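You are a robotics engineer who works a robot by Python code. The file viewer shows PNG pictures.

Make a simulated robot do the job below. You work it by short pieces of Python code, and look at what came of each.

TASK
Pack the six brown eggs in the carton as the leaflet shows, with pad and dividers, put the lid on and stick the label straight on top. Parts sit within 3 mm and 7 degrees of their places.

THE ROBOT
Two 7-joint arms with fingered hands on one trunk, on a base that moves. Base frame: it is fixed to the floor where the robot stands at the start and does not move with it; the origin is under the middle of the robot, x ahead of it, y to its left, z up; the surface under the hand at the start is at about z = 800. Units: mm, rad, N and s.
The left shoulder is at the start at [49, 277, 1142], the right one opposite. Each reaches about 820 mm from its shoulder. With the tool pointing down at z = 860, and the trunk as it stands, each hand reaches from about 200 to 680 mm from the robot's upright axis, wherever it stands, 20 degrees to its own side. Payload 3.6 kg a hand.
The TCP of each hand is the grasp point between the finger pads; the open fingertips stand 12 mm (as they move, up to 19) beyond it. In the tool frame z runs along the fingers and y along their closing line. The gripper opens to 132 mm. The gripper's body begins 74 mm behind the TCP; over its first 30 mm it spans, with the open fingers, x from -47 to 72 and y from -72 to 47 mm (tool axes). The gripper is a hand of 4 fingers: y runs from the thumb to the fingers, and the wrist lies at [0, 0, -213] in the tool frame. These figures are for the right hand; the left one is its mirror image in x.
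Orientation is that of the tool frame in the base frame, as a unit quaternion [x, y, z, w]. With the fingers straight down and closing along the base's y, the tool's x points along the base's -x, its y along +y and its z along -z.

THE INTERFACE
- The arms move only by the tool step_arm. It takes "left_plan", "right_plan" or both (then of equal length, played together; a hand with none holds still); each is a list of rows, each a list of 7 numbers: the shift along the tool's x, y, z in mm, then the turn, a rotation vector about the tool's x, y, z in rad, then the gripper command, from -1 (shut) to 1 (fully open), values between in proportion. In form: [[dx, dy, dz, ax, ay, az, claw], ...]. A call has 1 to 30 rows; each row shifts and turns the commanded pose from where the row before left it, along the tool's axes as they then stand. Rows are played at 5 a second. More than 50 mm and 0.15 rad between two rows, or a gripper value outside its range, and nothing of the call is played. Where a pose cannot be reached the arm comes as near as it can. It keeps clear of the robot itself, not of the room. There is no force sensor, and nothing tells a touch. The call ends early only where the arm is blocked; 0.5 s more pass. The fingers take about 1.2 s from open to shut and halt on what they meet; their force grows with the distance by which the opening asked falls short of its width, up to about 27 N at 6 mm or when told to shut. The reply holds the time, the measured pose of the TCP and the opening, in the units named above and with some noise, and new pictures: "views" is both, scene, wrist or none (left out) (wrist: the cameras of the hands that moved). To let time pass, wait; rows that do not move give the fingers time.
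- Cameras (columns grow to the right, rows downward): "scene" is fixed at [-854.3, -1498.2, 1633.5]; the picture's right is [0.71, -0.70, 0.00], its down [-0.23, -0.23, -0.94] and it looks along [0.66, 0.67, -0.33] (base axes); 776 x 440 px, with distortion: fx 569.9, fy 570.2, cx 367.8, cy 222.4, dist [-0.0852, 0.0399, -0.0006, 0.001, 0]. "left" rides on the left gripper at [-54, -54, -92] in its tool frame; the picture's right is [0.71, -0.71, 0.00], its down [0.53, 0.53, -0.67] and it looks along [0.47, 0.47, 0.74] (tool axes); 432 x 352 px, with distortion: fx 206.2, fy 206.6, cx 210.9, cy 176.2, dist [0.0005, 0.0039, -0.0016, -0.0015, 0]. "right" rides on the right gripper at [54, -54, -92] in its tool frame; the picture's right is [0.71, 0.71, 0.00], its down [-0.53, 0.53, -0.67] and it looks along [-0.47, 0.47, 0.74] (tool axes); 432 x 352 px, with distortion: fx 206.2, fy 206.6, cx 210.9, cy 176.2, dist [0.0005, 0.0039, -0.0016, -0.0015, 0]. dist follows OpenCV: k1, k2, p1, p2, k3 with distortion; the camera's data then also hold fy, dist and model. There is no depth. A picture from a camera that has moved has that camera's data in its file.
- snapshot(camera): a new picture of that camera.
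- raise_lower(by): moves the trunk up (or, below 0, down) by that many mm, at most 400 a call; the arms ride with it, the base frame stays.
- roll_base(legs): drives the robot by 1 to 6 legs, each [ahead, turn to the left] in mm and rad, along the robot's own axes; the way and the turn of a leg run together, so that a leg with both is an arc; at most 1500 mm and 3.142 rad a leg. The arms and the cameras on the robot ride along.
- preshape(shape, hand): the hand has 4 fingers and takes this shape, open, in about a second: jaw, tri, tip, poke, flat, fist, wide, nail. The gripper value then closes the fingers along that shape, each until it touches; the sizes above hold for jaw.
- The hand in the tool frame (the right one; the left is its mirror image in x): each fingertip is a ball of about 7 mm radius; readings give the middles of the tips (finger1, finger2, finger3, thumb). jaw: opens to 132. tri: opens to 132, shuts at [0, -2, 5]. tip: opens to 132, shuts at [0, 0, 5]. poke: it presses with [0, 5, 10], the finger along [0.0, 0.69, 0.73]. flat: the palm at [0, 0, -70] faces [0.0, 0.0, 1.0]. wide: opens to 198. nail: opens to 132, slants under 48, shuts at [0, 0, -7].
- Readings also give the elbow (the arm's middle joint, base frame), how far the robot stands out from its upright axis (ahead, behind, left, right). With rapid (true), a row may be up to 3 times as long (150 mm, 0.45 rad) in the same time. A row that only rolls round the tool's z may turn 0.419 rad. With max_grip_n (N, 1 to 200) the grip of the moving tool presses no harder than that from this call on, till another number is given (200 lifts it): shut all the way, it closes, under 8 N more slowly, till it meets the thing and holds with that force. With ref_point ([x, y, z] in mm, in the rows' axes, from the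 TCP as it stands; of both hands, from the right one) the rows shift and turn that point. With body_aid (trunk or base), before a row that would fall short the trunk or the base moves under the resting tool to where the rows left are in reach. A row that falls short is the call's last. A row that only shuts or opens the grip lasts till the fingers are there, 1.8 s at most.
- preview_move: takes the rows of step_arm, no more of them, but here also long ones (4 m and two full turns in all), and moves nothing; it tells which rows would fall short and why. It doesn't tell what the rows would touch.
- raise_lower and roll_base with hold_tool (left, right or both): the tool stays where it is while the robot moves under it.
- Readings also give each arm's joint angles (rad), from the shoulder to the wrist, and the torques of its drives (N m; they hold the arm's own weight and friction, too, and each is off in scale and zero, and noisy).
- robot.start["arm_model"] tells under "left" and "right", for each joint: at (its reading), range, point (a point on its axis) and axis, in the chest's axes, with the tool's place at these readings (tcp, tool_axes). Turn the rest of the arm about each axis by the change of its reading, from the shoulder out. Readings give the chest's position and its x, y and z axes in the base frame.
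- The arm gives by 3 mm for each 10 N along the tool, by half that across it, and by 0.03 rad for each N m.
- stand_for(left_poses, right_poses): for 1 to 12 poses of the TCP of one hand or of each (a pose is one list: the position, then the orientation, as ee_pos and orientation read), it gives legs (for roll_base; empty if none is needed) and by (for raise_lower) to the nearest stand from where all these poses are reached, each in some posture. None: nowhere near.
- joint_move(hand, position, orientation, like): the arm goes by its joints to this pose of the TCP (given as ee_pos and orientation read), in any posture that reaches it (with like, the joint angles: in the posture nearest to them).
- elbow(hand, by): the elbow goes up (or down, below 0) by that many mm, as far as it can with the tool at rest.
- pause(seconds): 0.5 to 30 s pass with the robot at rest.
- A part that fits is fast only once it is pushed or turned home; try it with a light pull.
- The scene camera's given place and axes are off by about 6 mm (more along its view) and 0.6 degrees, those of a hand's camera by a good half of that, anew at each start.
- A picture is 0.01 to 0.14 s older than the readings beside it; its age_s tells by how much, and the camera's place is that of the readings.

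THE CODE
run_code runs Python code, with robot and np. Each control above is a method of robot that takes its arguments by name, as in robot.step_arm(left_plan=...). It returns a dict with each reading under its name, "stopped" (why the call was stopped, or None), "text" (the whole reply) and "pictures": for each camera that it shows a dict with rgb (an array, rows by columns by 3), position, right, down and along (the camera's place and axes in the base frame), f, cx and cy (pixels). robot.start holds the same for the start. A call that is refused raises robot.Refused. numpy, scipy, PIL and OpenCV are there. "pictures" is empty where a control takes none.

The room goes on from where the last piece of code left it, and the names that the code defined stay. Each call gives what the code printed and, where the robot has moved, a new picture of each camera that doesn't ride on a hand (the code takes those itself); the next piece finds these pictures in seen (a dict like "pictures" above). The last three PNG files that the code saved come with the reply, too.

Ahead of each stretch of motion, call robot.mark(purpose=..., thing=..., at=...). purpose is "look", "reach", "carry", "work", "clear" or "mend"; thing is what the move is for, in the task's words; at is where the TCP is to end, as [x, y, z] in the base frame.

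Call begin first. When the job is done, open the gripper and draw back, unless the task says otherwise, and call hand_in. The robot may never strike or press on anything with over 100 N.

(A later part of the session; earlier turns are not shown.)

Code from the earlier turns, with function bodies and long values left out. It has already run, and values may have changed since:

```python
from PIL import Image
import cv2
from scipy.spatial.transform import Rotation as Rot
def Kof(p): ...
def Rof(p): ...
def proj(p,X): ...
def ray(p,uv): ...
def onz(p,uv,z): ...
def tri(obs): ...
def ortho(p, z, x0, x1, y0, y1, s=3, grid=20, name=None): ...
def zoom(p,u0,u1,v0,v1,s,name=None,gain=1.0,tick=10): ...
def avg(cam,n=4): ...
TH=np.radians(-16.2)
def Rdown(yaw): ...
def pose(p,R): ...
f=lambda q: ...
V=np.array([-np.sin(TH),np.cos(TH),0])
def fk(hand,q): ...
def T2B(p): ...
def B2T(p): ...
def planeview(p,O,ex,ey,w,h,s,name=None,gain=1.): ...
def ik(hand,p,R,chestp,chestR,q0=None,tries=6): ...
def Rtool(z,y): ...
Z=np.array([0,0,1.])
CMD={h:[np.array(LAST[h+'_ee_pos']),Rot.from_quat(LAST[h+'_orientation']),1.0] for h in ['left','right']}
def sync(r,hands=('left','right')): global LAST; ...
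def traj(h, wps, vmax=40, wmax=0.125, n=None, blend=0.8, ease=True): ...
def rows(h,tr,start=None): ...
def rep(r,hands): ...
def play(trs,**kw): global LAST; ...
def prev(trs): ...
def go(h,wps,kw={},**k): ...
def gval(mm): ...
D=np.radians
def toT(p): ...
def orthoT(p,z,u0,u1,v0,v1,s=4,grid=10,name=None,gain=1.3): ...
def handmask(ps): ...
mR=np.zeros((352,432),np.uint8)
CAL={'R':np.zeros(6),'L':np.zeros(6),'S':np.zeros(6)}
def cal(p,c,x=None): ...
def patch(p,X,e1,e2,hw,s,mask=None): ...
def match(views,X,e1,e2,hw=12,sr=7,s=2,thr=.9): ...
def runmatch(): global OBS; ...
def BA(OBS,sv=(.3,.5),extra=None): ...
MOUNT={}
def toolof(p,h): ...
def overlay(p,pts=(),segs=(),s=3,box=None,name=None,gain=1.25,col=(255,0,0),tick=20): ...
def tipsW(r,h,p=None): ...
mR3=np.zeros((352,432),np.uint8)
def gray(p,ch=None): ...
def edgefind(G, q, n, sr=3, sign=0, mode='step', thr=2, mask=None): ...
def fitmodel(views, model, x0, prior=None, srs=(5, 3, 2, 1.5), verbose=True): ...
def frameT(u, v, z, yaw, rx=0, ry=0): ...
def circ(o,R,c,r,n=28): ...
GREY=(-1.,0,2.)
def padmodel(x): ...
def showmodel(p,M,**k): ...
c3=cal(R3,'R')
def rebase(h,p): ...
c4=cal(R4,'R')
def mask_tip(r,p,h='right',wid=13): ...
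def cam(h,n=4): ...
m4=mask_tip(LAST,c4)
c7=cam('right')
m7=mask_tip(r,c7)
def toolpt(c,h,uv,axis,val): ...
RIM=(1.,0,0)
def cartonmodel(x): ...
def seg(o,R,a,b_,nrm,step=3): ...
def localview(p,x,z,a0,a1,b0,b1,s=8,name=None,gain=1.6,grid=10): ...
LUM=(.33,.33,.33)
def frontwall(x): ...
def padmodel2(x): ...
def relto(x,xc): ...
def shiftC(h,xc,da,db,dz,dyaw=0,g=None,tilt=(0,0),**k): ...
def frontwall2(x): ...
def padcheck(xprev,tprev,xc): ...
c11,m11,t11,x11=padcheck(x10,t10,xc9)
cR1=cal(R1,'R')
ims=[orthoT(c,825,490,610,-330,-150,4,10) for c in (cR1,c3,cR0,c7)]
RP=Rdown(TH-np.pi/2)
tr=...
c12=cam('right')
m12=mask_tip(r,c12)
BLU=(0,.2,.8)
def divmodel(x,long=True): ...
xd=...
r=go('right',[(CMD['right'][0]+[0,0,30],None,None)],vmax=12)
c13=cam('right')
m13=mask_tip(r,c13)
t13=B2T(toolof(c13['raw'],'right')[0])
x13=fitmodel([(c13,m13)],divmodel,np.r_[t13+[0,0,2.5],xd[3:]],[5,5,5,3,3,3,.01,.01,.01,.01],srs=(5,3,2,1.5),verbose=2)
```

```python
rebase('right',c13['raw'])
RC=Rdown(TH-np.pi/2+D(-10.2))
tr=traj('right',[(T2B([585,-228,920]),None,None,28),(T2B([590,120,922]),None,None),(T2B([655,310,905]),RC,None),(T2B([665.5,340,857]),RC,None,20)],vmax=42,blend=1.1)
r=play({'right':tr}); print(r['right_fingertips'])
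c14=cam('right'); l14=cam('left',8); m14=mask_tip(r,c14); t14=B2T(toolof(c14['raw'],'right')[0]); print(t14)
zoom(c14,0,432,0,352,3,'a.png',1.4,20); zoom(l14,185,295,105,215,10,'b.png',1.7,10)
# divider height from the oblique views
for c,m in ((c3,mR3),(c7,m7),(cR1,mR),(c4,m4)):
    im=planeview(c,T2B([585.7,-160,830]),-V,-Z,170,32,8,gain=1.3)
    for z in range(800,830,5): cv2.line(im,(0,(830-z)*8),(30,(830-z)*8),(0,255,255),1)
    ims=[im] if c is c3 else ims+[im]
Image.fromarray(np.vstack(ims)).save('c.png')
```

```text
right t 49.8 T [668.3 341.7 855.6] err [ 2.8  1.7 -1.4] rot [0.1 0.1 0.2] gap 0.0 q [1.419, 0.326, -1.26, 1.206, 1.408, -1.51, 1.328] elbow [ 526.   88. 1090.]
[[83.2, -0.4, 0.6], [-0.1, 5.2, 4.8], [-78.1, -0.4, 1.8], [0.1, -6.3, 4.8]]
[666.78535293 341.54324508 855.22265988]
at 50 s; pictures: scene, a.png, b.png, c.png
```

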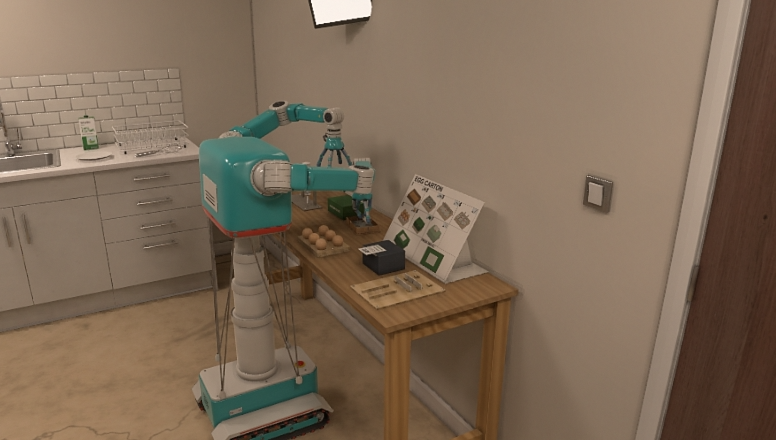

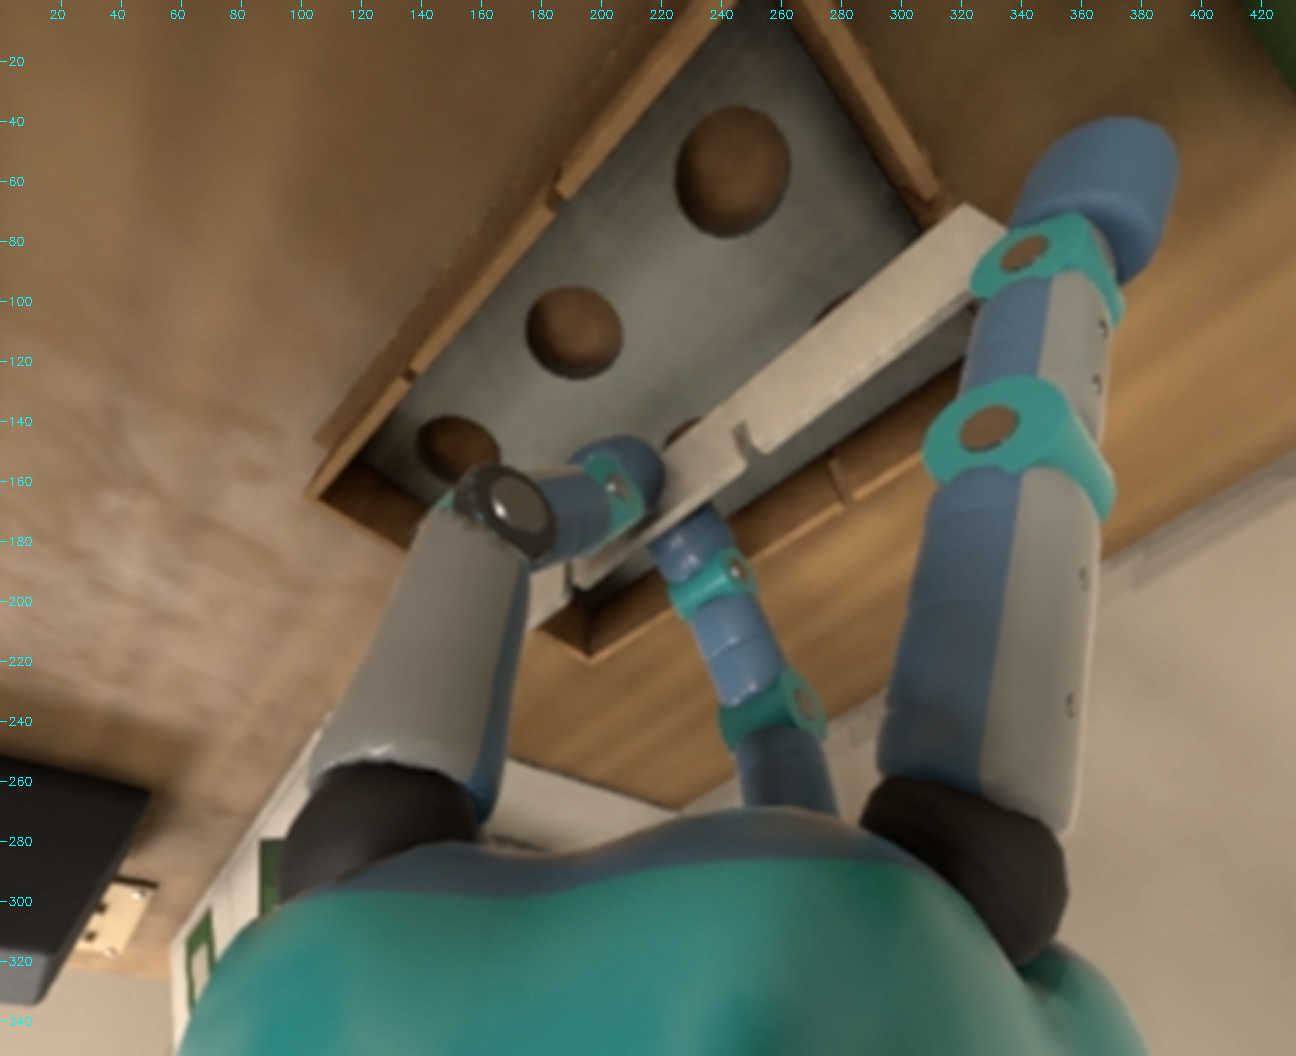

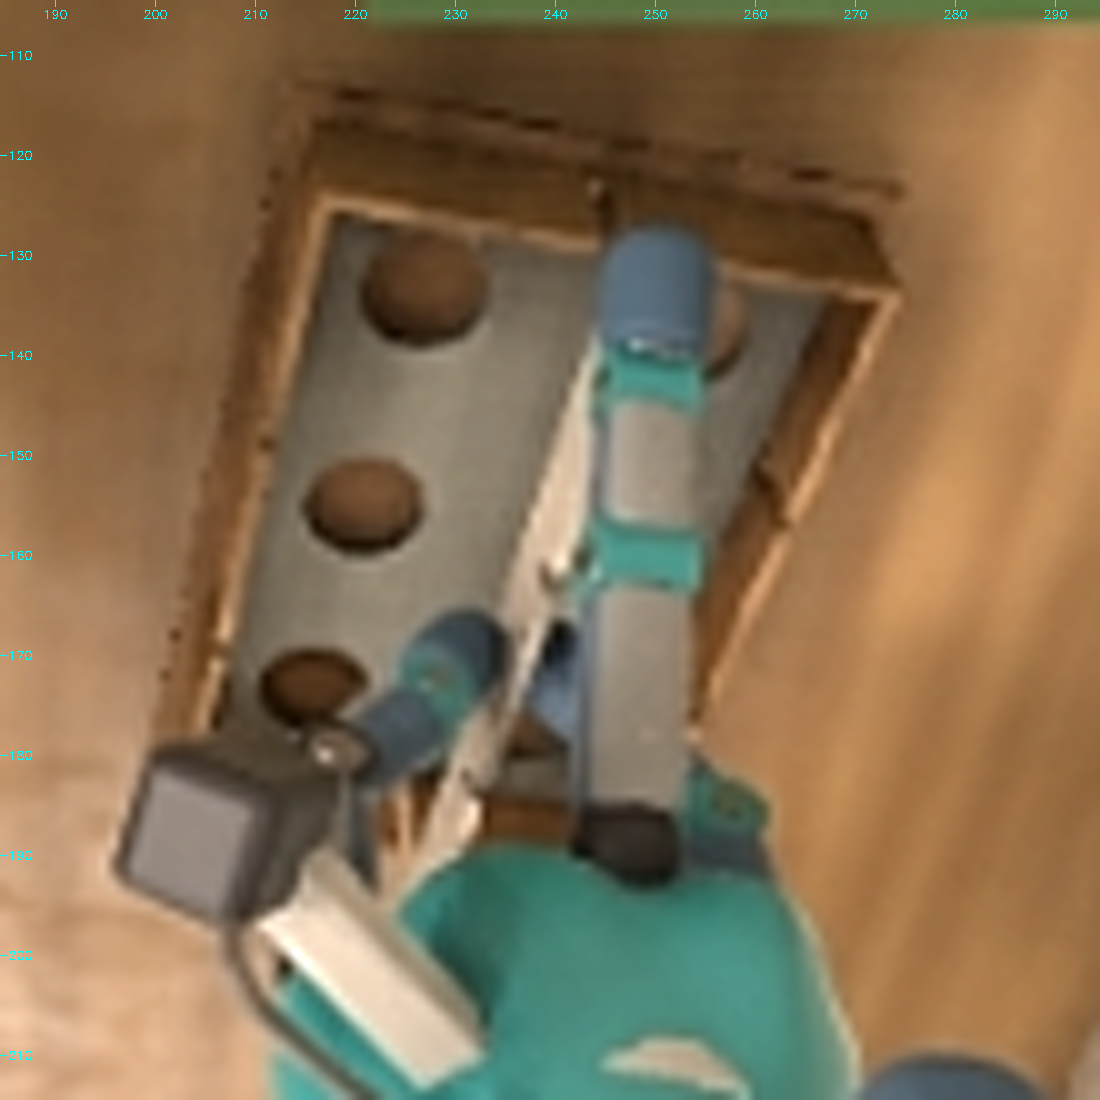

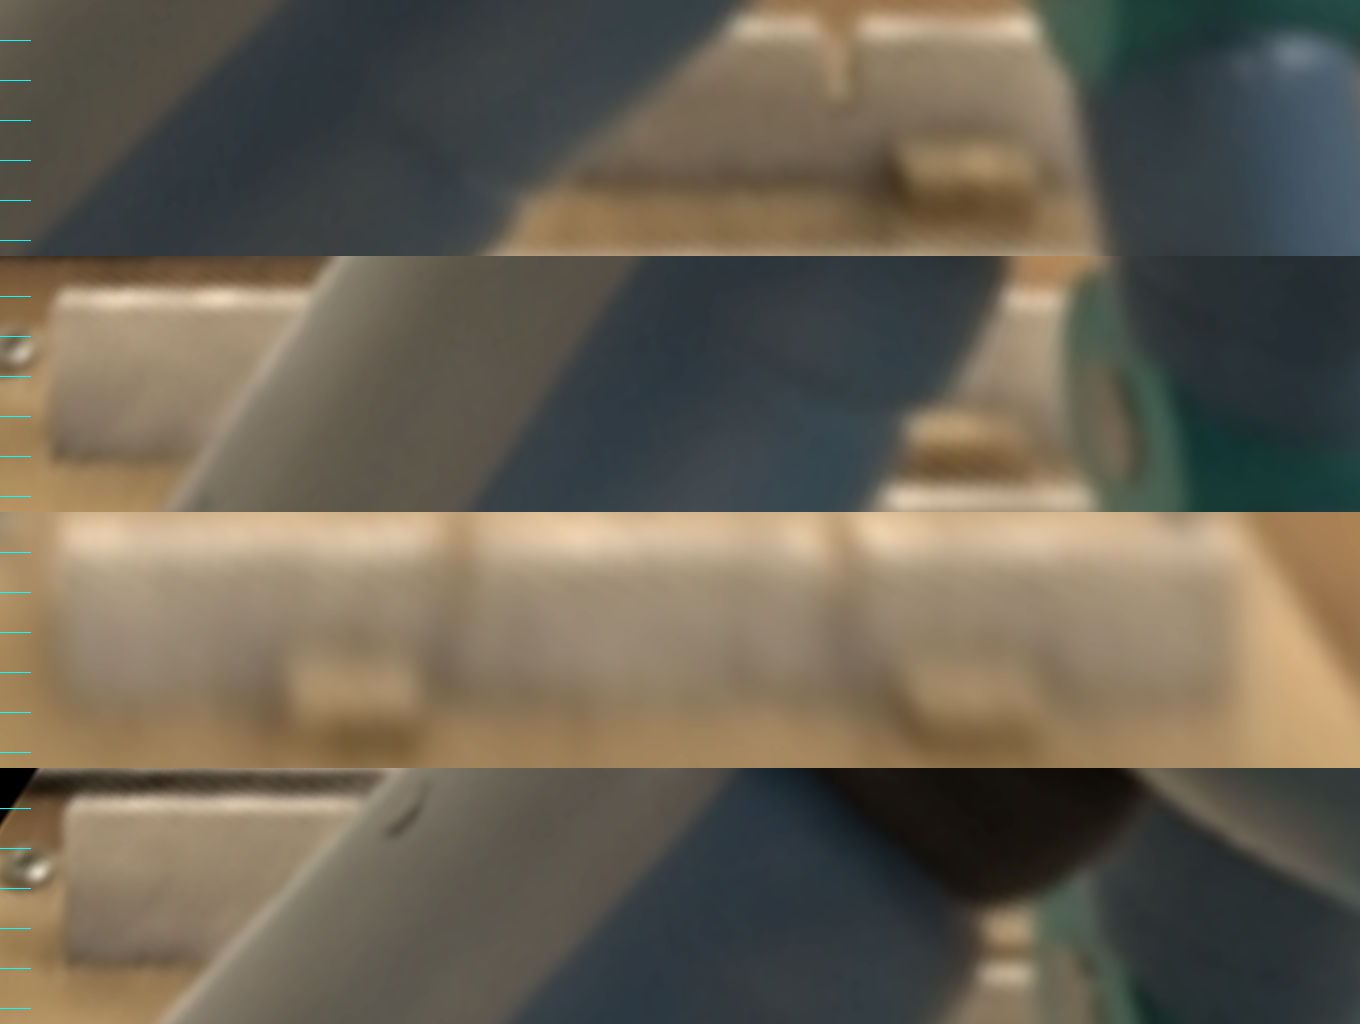

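```python
XC0=np.array([666,339,827.5,-10.15,0,0]); oC,RCt=frameT(*XC0)
def fullcarton(x,holes=True):
    o,R=frameT(*x[:6]); pa,pb,pz,wt=x[6:10]; pt=48.6; hw=pt-wt/2; hl=1.5*pt-wt/2; sw=1.75; M=[]
    for a,b_ in [(-hl+3,-pt/2-4),(-pt/2+4,pt/2-4),(pt/2+4,hl-3)]:
        M.append((*seg(o,R,[-hw,a,0],[-hw,b_,0],[1,0,0],-14),-1,'step',RIM))
        M.append((*seg(o,R,[pt,a,0],[pt,b_,0],[1,0,0],-14),1,'ridge',RIM))
    for c in (-pt/2,pt/2):
        for sg in (-1,1): M.append((*seg(o,R,[-pt+.6,c+sg*sw,0],[-pt-.6,c+sg*sw,0],[0,sg,0],-6),1,'step',RIM))
    for a,b_ in [(-hw+3,-4),(4,hw-3)]:
        M.append((*seg(o,R,[a,hl+wt,0],[b_,hl+wt,0],[0,1,0],-14),-1,'step',RIM))
        M.append((*seg(o,R,[a,-1.5*pt,0],[b_,-1.5*pt,0],[0,1,0],-14),1,'ridge',RIM))
    if holes:
        for a in (-.5,.5):
            for c in (-1,0,1): M.append((*circ(o,R,[pa+a*pt,pb+c*pt,pz],11.8),1,'step',GREY))
    return M
def leftcarton(x):
    M=cartonmodel(np.r_[x[:6],48.6,72.9,48.6]); o,R=frameT(*x[:6])
    for a in (-.5,.5):
        for c in (-1,0): M.append((*circ(o,R,[x[6]+a*48.6,x[7]+c*48.6,x[8]],11.8),1,'step',GREY))
    return M
def recam(p,x):
    o,R=frameT(*x[:6]); Q=RCt*R.inv(); q=dict(p); q['position']=oC+Q.apply(p['position']-o)
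    for k in ['right','down','along']: q[k]=Q.apply(p[k])
    return q
def polymask(polys,base=None):
    m=np.zeros((352,432),np.uint8) if base is None else base.copy()
    for P_ in polys: cv2.fillPoly(m,[np.array(P_,np.int32)],1)
    return m
mhand=polymask([[[55,352],[98,258],[138,168],[160,150],[188,148],[208,142],[224,152],[222,165],[210,182],[178,193],[172,278],[238,266],[236,235],[213,182],[237,165],[254,190],[280,245],[290,245],[304,150],[320,90],[338,62],[365,35],[400,40],[395,100],[365,300],[395,352]]])
mdiv=polymask([[[321,64],[345,82],[325,104],[178,215],[160,200],[218,148]]],mhand)
xk=fitmodel([(c14,mdiv)],fullcarton,np.r_[XC0,0,0,-20,3],[5,5,5,2,.3,.3,1,1,1,.5],srs=(4,3,2,1.5),verbose=2)
ml14=polymask([[[242,125],[258,125],[257,178],[266,186],[275,352],[180,352],[194,178],[213,176],[228,163],[234,160],[241,138]]])
xkl=fitmodel([(l14,ml14)],leftcarton,np.r_[XC0,xk[6:9]],[5,5,5,2,.2,.2,.05,.05,.05],srs=(3,2,1.5),verbose=2)
showmodel(c14,fullcarton(xk),name='a.png',box=(90,350,0,240),s=5,gain=1.7)
showmodel(l14,leftcarton(xkl),name='b.png',box=(190,290,105,205),s=10,gain=1.6)
```

```text
fit [ 6.6670e+02  3.3971e+02  8.2687e+02 -1.0090e+01  2.5000e-01 -5.0000e-02
  1.0000e-02 -4.0000e-01 -2.0620e+01  3.2500e+00] med 0.09 [(14, -0.2), (10, -0.0), (14, 0.1), (9, 0.0), (12, -0.0), (5, -0.0), (6, 0.0), (6, 0.1), (6, 0.0), (6, 0.0), (11, -0.0), (7, -0.1), 0, (5, -0.0), (18, 0.0), (28, 0.0), (28, 0.1), 0, 0, 0]
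fit [ 6.6693e+02  3.3990e+02  8.3005e+02 -1.0200e+01  6.0000e-02  8.0000e-02
  0.0000e+00 -4.0000e-01 -2.0620e+01] med 0.08 [(5, 0.0), (14, -0.1), (14, 0.0), 0, 0, 0, (9, -0.0), (14, -0.0), (13, 0.0), (8, -0.1), (12, -0.0), (28, 0.1), 0, 0]
at 50 s; pictures: a.png, b.png
```

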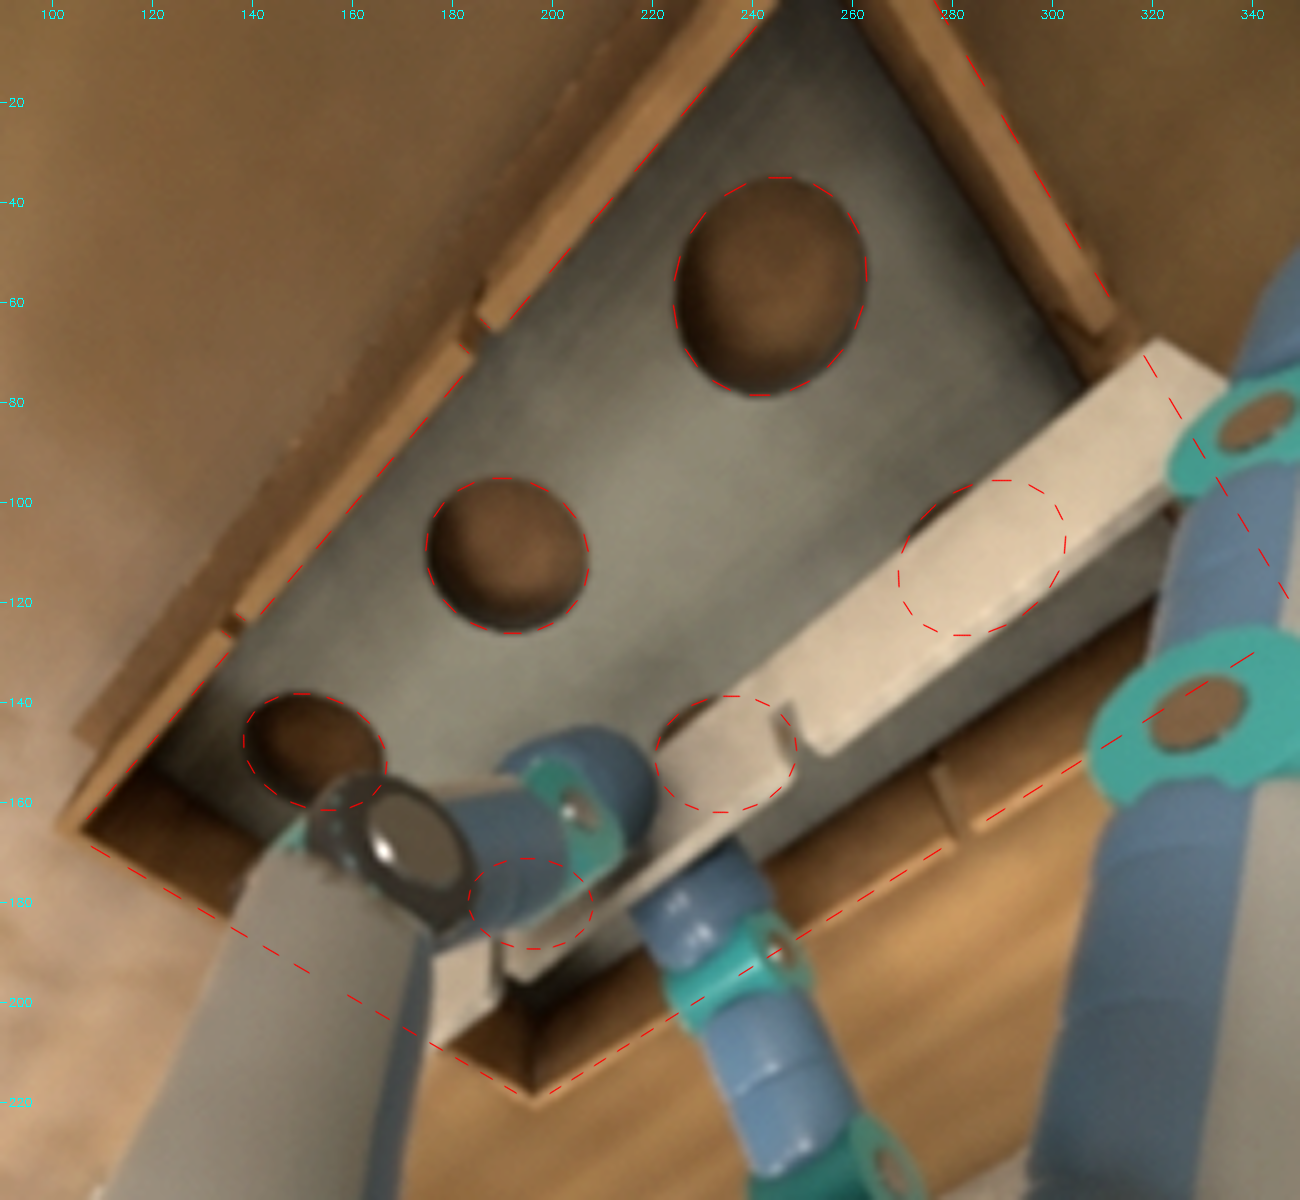

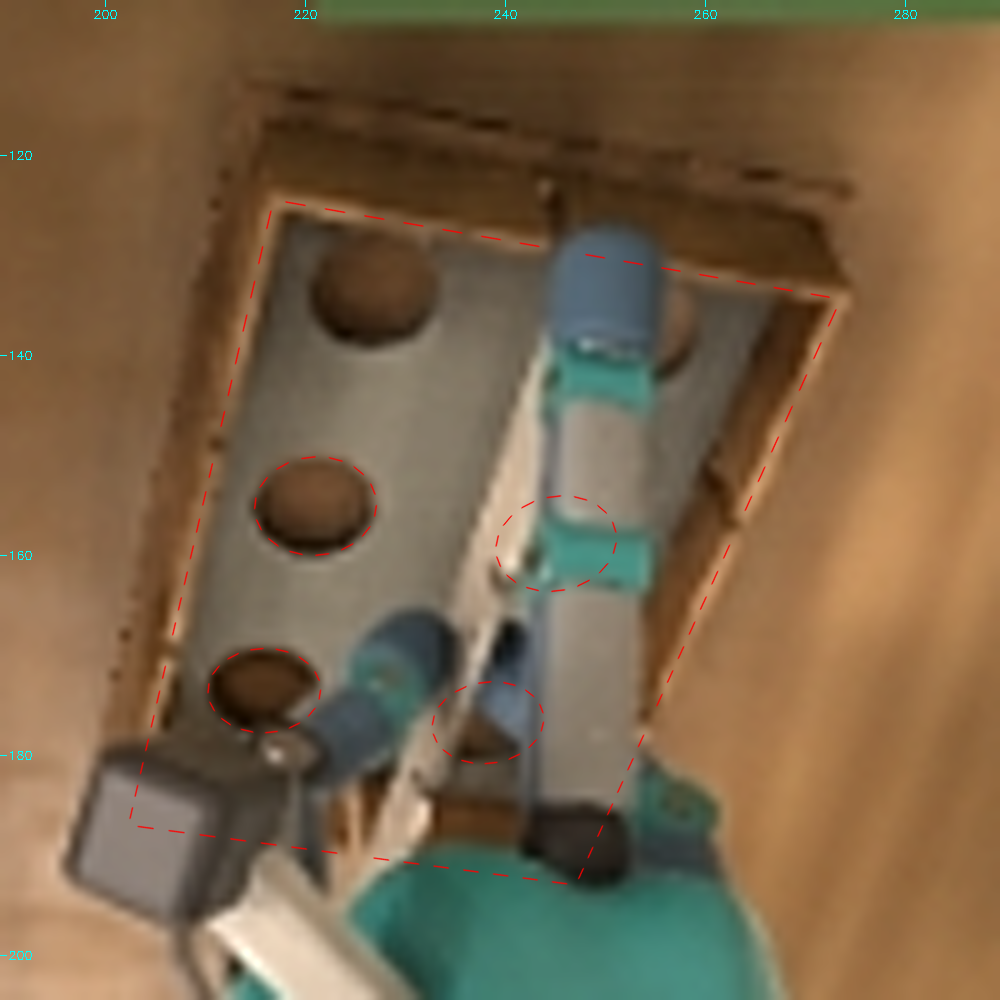

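```python
def frameC(a,b_,z,yaw,rx,ry):
    return oC+RCt.apply([a,b_,z]),RCt*Rot.from_euler('z',D(yaw))*Rot.from_rotvec([D(rx),D(ry),0])
HD,HT=19.4,1.3
def heldlong(x):
    # origin: middle of the bottom edge, in the carton frame
    o,R=frameC(*x[:6]); hl=75.; M=[]; PT=48.6
    M.append((*seg(o,R,[-HT,-hl+2,0],[-HT,hl-2,0],[-1,0,-1],-70),-1,'step',LUM))
    for a,b_ in [(-hl+2,-PT/2-4),(-PT/2+4,PT/2-4),(PT/2+4,hl-2)]:
        M.append((*seg(o,R,[HT,a,HD],[HT,b_,HD],[1,0,1],-20),-1,'step',LUM))
    M.append((*seg(o,R,[-HT,hl,2],[-HT,hl,HD-2],[0,1,0],-14),-1,'step',LUM))
    for c in (-PT/2,PT/2):
        M.append((*seg(o,R,[-.5,c+2.3,HD],[.5,c+2.3,HD],[0,1,0],-4),1,'step',LUM))
    return M
k14=recam(c14,xk); kl14=recam(l14,xkl)
ml14b=polymask([[[243,125],[258,125],[257,178],[266,186],[275,352],[180,352],[194,178],[213,176],[228,163],[236,165],[235,174],[224,183],[223,192],[232,188],[243,186],[240,160],[243,158]]])
x0=np.r_[RCt.inv().apply(T2B(t14)-T2B(xk[:3]))+[0,-1,-17],0,0,0]
print(x0)
xr=fitmodel([(k14,mhand)],heldlong,x0,[3,3,3,2,2,3],srs=(4,3,2,1.5),verbose=2)
xrl=fitmodel([(k14,mhand),(kl14,ml14b)],heldlong,xr,[3,3,3,2,2,3],srs=(2,1.5,1.5),verbose=2)
showmodel(k14,heldlong(xrl),name='a.png',box=(160,350,50,220),s=7,gain=1.4)
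showmodel(kl14,heldlong(xrl),name='b.png',box=(205,270,115,205),s=12,gain=1.4)
```

```text
[-0.23715747  0.8233946  11.34903505  0.          0.          0.        ]
fit [ 0.03  0.04 11.38  0.06 -1.9   3.45] med 0.07 [(32, 0.0), (5, -0.1), (10, -0.0), (15, 0.0), (7, 0.0), (4, -0.0), (4, 0.0)]
fit [-0.13  0.06 11.54 -0.09 -2.02  3.43] med 0.1 [(32, 0.0), (5, -0.2), (10, -0.1), (15, -0.0), (7, 0.0), (4, -0.1), (4, 0.1), (38, -0.0), (2, 0.3), (20, 0.2), 0, 0, (4, -0.3), 0]
at 50 s; pictures: a.png, b.png
```

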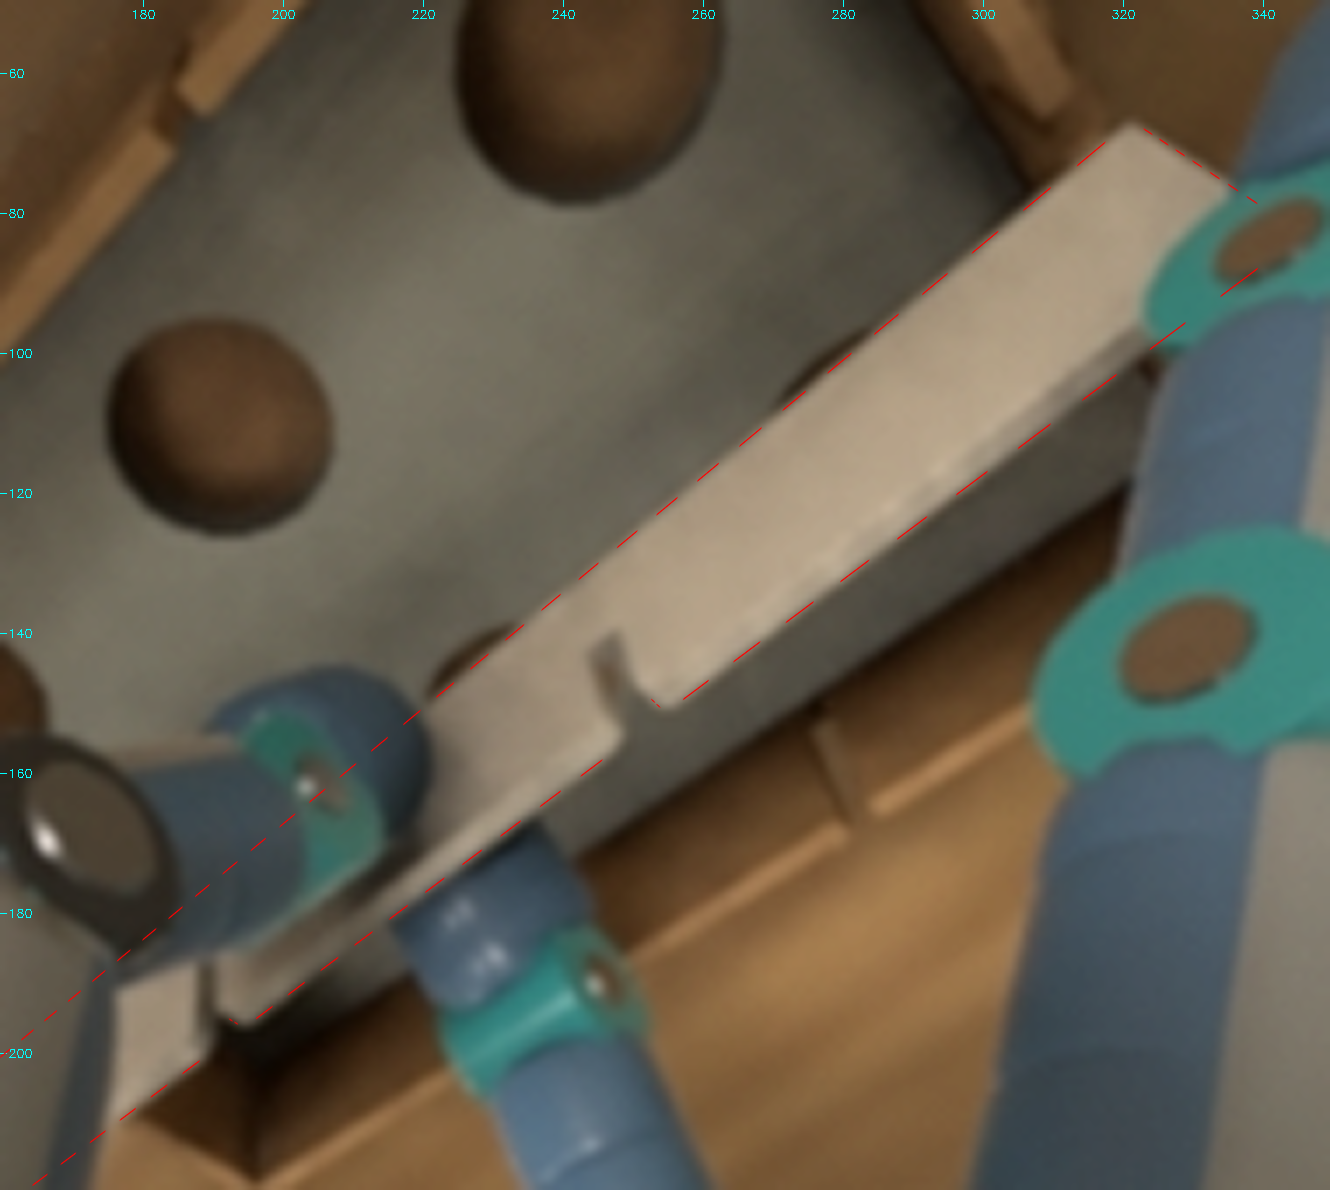

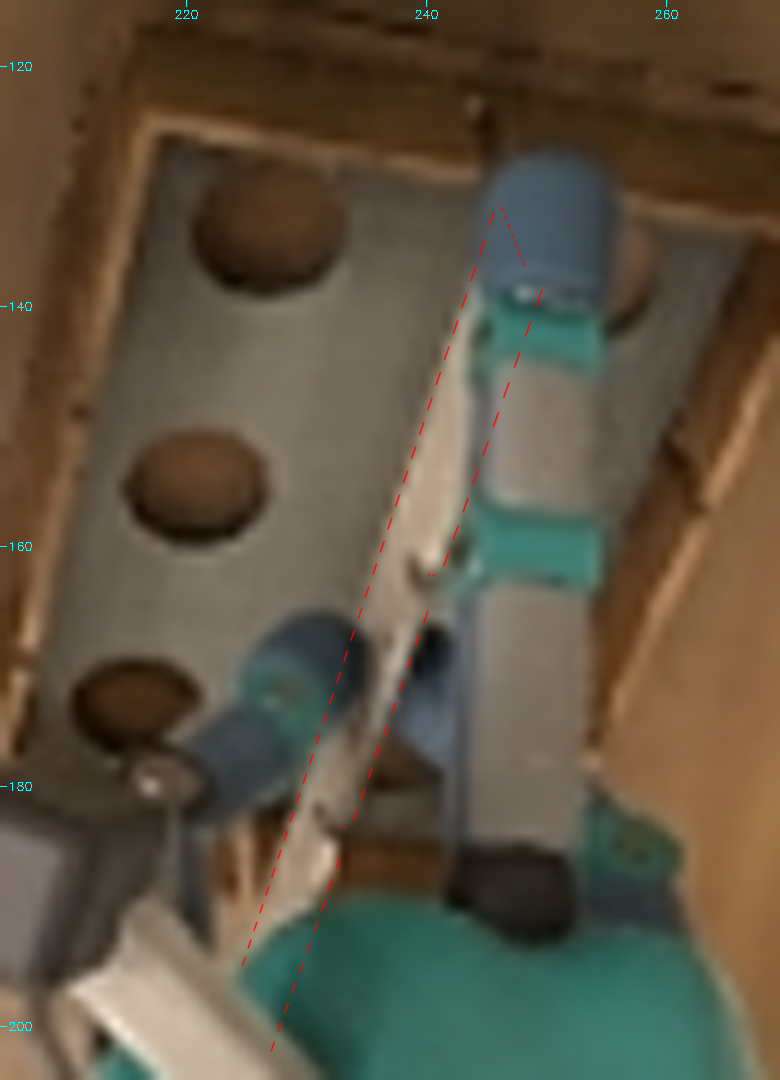

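```python
def movepart(h,kcam,xcur,targets,**kw):
    # kcam: hand camera re-expressed in the nominal carton frame; moves the held part from xcur through the targets
    cc=kcam; Rm=Rot.from_rotvec(CAL[h[0].upper()][3:]*1e-3).as_matrix()
    Rraw=Rm.T@Rof(cc); praw=cc['position']-CAL[h[0].upper()][:3]@Rraw
    m,RM=MOUNT[h]; Rt=Rot.from_matrix(Rraw.T@RM); t=praw-Rt.apply(m)
    o,R=frameC(*xcur[:6]); p0,Q0,g=CMD[h]; tr=[]
    for xt in targets:
        o2,R2=frameC(*xt[:6]); Q=R2*R.inv(); t2=o2+Q.apply(t-o)
        tr.append((p0+(t2-t),Q*Q0,g))
    return play({h:tr},**kw)
def lerp(a,b_,n): return [np.array(a[:6])+(np.array(b_[:6])-np.array(a[:6]))*k/n for k in range(1,n+1)]
r=movepart('right',k14,xrl,lerp(xrl,[0,0,3.2,0,-.7,.4],3)); print(r['right_fingertips'])
def lookdiv(xg,model=heldlong,mh=mhand,md=mdiv,mlc=ml14,mld=ml14b,left=True):
    global xk,xkl
    c=cam('right'); l=cam('left',8)
    xk=fitmodel([(c,md)],fullcarton,np.r_[XC0,xk[6:]],[5,5,5,2,.3,.3,.02,.02,.02,.02],srs=(5,3,2,1.5))
    k=recam(c,xk)
    x=fitmodel([(k,mh)],model,xg,[3,3,3,2,2,3],srs=(4,3,2,1.5),verbose=2)
    xkl=fitmodel([(l,mlc)],leftcarton,np.r_[XC0,xk[6:9]],[5,5,5,2,.2,.2,.05,.05,.05],srs=(3,2,1.5))
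    kl=recam(l,xkl)
    if left: x=fitmodel([(k,mh),(kl,mld)],model,x,[3,3,3,2,2,3],srs=(2,1.5,1.5),verbose=2)
    return k,kl,x
up5=lambda m,d=4:np.roll(m,-d,0)|m
k15,kl15,x15=lookdiv([0,0,3.2,0,-.7,.4],mlc=up5(ml14),mld=np.roll(ml14b,-4,0))
showmodel(k15,heldlong(x15)+fullcarton(np.r_[XC0,xk[6:]]),name='a.png',box=(90,360,0,240),s=5,gain=1.6)
showmodel(kl15,heldlong(x15),name='b.png',box=(205,270,115,205),s=12,gain=1.4)
zoom(k15,295,345,50,100,20,'c.png',1.7,5)
```

```text
right t 50.7 T [667.1 339.5 846.7] err [ 2.4 -0.2 -2. ] rot [ 0.1 -0.1 -0. ] gap 0.0 q [1.398, 0.353, -1.276, 1.279, 1.351, -1.464, 1.377] elbow [ 521.   80. 1088.]
[[83.2, -0.4, 0.6], [-0.1, 5.2, 4.8], [-78.1, -0.4, 1.8], [0.1, -6.3, 4.8]]
fit [ 6.6579e+02  3.3868e+02  8.2720e+02 -1.0080e+01  1.7000e-01 -1.5000e-01
  1.0000e-02 -4.0000e-01 -2.0620e+01  3.2500e+00] med 0.1 182
fit [ 1.16 -1.14  3.35  0.02 -0.76  0.09] med 0.06 [(32, -0.0), (5, -0.0), (10, 0.1), (15, -0.0), (7, 0.0), (4, -0.0), (4, 0.0)]
fit [ 6.6680e+02  3.4000e+02  8.3021e+02 -1.0250e+01  3.0000e-02  1.0000e-01
 -0.0000e+00 -4.0000e-01 -2.0620e+01] med 0.06 105
fit [ 0.85 -1.15  3.77 -0.24 -1.07 -0.04] med 0.07 [(32, 0.0), (5, -0.1), (12, 0.0), (15, -0.1), (7, 0.0), (4, -0.4), (4, 0.1), (35, -0.0), (1, 0.6), (20, 0.1), 0, 0, (4, 0.2), (1, -0.1)]
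at 51 s; pictures: scene, a.png, b.png, c.png
```

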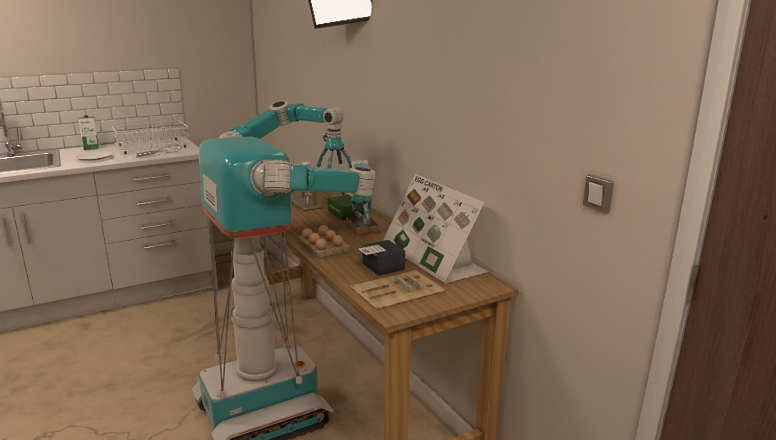

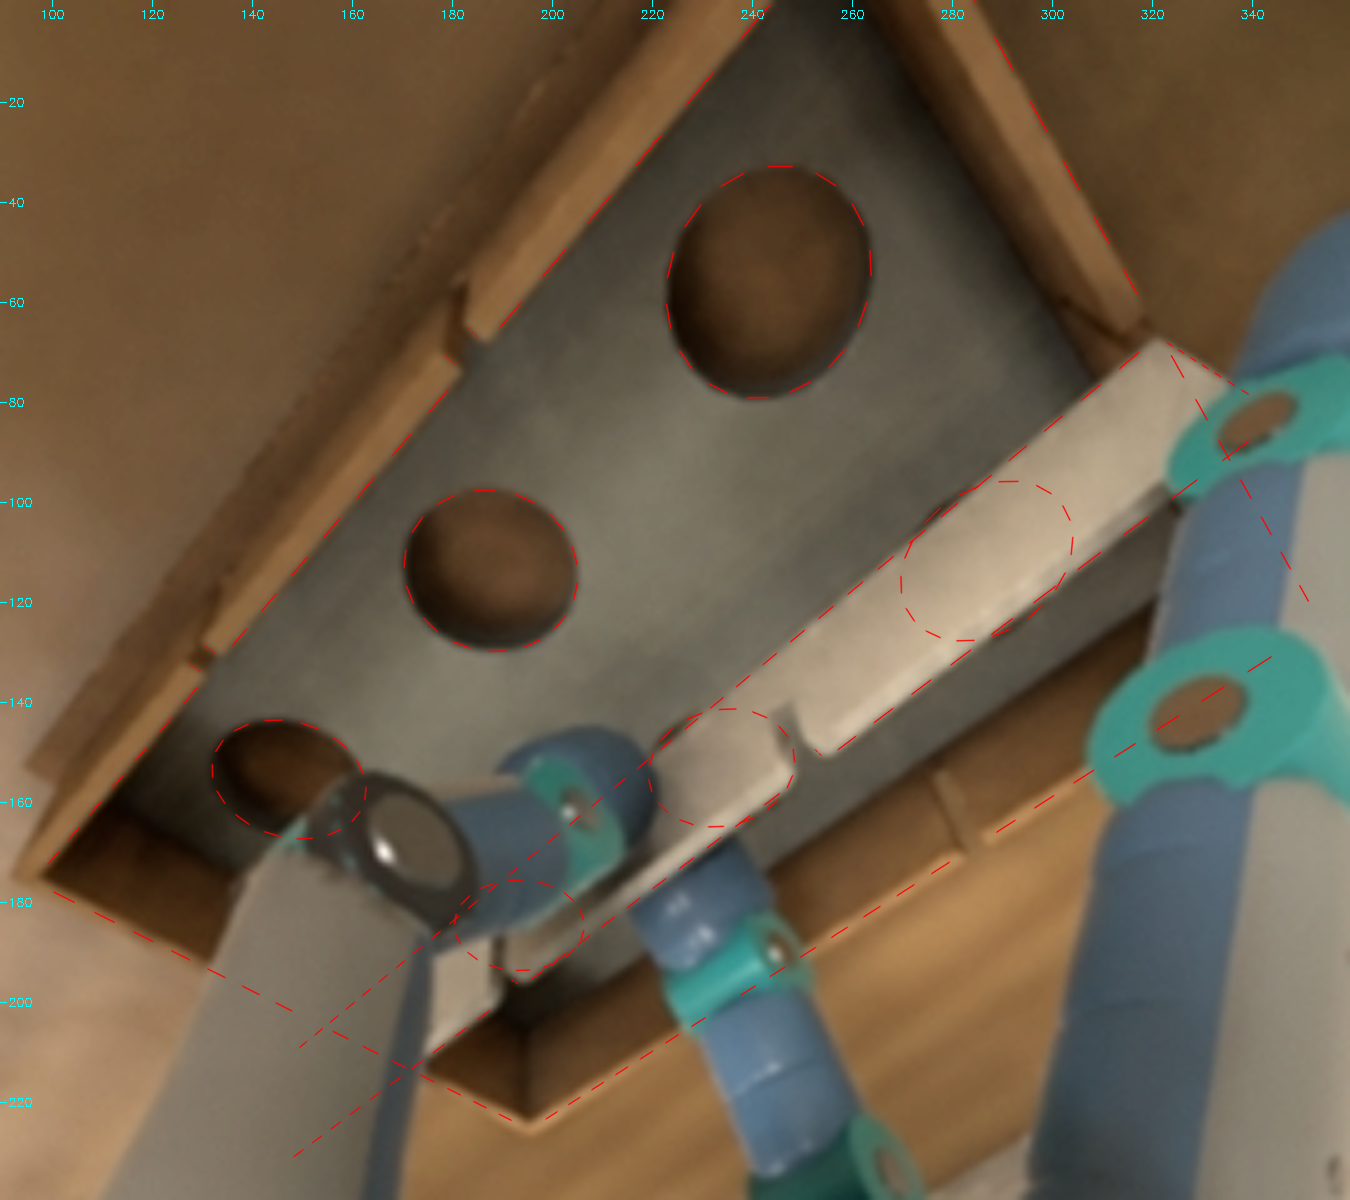

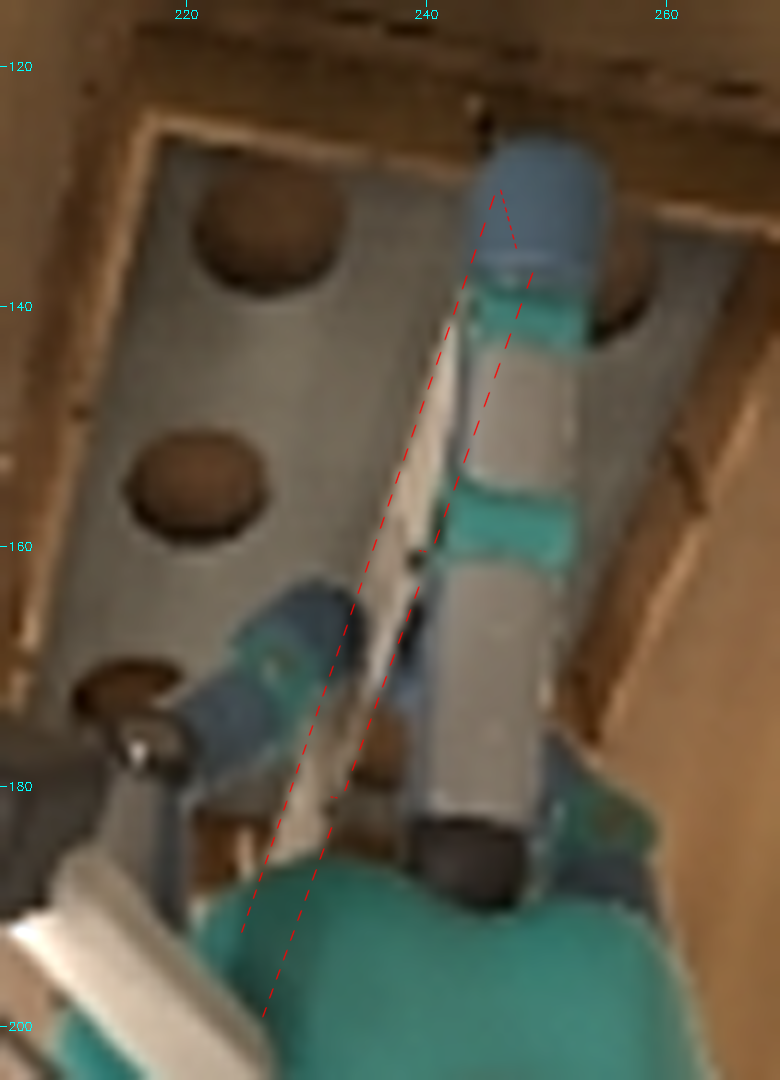

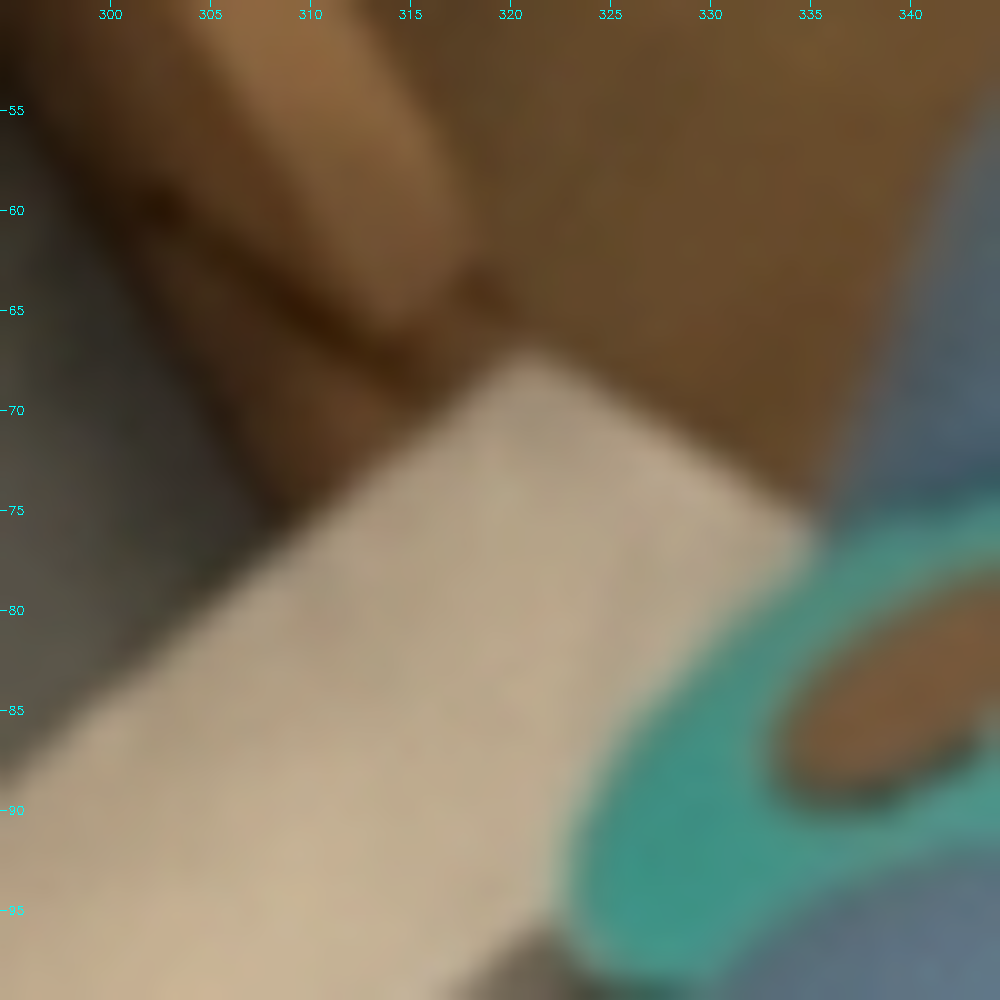

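```python
xc=np.array([1.0,-1.15,3.5,-.1,-.9,0])
r=movepart('right',k15,xc,[[0,0,2.0,0,-.7,0]])
k16,kl16,x16=lookdiv([0,0,2,0,-.7,0],mlc=up5(ml14),mld=np.roll(ml14b,-4,0))
zoom(k16,295,345,50,100,20,'c.png',1.7,5)
```

```text
right t 51.2 T [666.  340.1 846.3] err [ 2.1 -0.8 -0.9] rot [-0.1 -0.  -0.1] gap 0.0 q [1.396, 0.349, -1.278, 1.279, 1.349, -1.463, 1.381] elbow [ 521.   82. 1085.]
fit [ 6.6555e+02  3.3935e+02  8.2678e+02 -1.0010e+01  1.7000e-01 -2.0000e-01
  1.0000e-02 -4.0000e-01 -2.0620e+01  3.2400e+00] med 0.08 182
fit [ 0.43 -0.47  1.64  0.   -0.63  0.25] med 0.06 [(32, -0.0), (5, -0.1), (10, 0.0), (15, -0.0), (7, 0.0), (4, 0.0), (4, 0.0)]
fit [ 6.6686e+02  3.4006e+02  8.3029e+02 -1.0250e+01  6.0000e-02  1.2000e-01
 -0.0000e+00 -4.0000e-01 -2.0620e+01] med 0.07 105
fit [ 0.09 -0.47  2.04 -0.3  -0.96  0.21] med 0.1 [(32, 0.0), (5, -0.2), (10, -0.0), (15, -0.0), (7, 0.0), (4, -0.4), (4, 0.1), (36, -0.1), (2, 0.8), (20, 0.1), (2, 1.2), 0, (4, -0.0), (3, -0.1)]
at 51 s; pictures: scene, c.png
```

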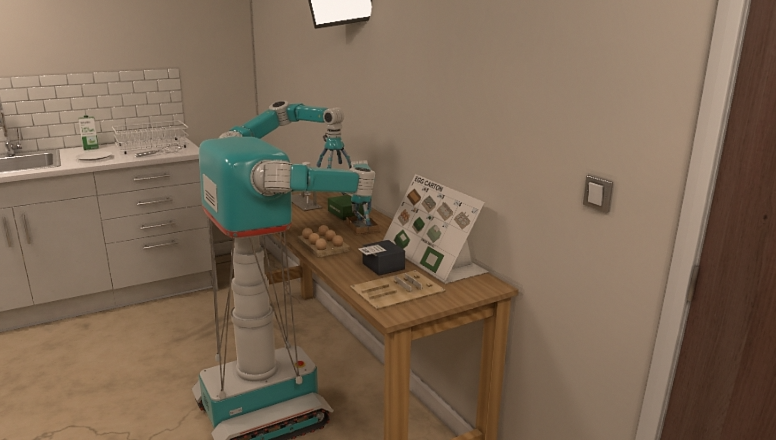

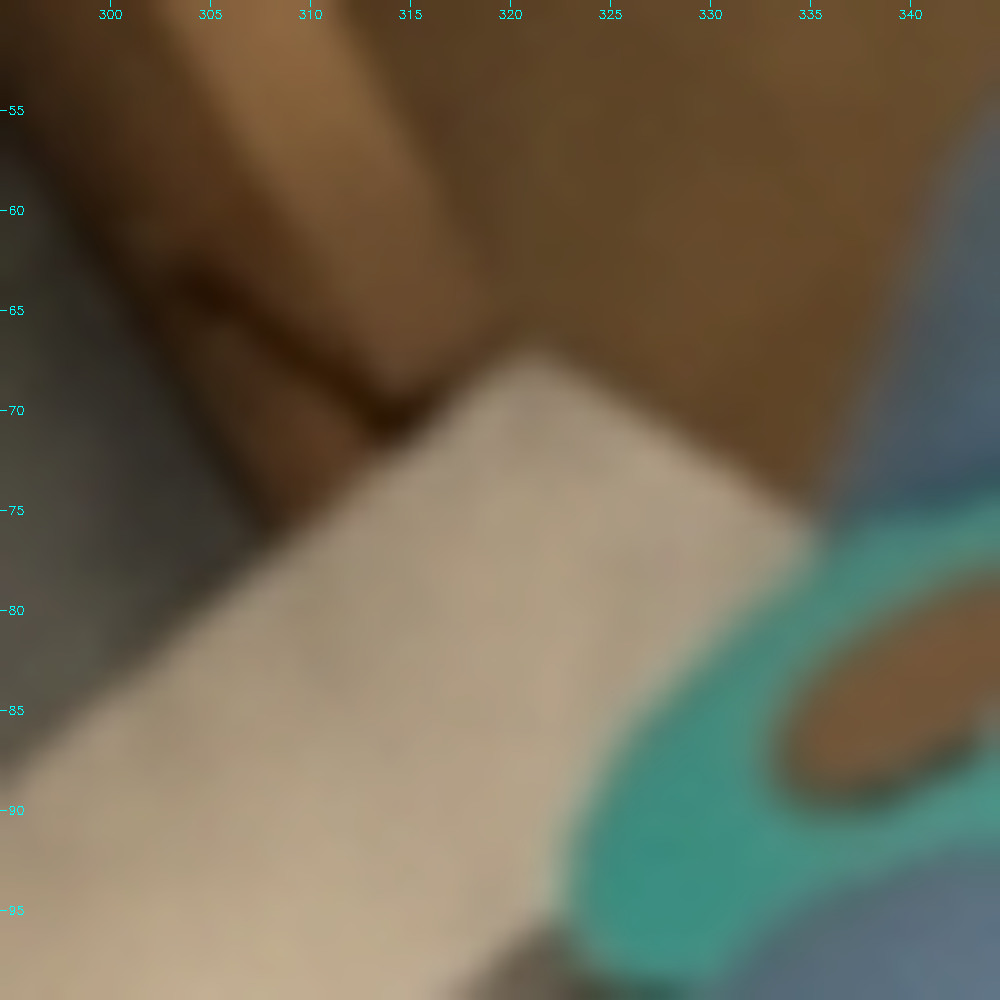

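```python
xc=np.array([.25,-.47,1.8,-.1,-.8,.2])
r=movepart('right',k16,xc,[[0,0,0,0,-.7,0],[0,0,-2,0,-.6,0],[0,0,-5.5,0,-.3,0]]); print(r['right_fingertips'])
k17,kl17,x17=lookdiv([0,0,-5.5,0,-.3,0],mlc=up5(ml14,6),mld=np.roll(ml14b,-6,0))
showmodel(k17,heldlong(x17),name='a.png',box=(80,370,0,250),s=5,gain=1.6)
zoom(kl17,195,285,105,205,11,'b.png',1.6)
```

```text
right t 52.2 T [666.1 340.9 839.2] err [ 2.5 -0.4 -0.7] rot [-0.1  0.2 -0.2] gap 0.0 q [1.382, 0.349, -1.281, 1.278, 1.337, -1.445, 1.379] elbow [ 522.   77. 1081.]
[[83.2, -0.4, 0.6], [-0.1, 5.2, 4.8], [-78.1, -0.4, 1.8], [-0.1, -4.9, 4.9]]
fit [ 6.6720e+02  3.3793e+02  8.2731e+02 -1.0120e+01  2.2000e-01 -1.3000e-01
  2.0000e-02 -4.0000e-01 -2.0610e+01  3.2400e+00] med 0.12 195
fit [ 0.66 -0.17 -5.41  0.06 -0.31  0.23] med 0.07 [(31, -0.0), (5, -0.0), (9, 0.0), (15, 0.0), (5, -0.0), (4, 0.0), (4, 0.0)]
fit [ 6.6663e+02  3.4009e+02  8.3067e+02 -1.0250e+01  1.0000e-02  9.0000e-02
  1.0000e-02 -4.1000e-01 -2.0610e+01] med 0.07 98
fit [ 0.35 -0.16 -5.05 -0.22 -0.59  0.19] med 0.12 [(31, 0.0), (5, -0.1), (10, -0.0), (15, 0.0), (5, 0.1), (4, -0.3), (4, 0.1), (36, -0.1), (2, 1.0), (19, 0.2), 0, 0, 0, (4, -0.9)]
at 52 s; pictures: scene, a.png, b.png
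```

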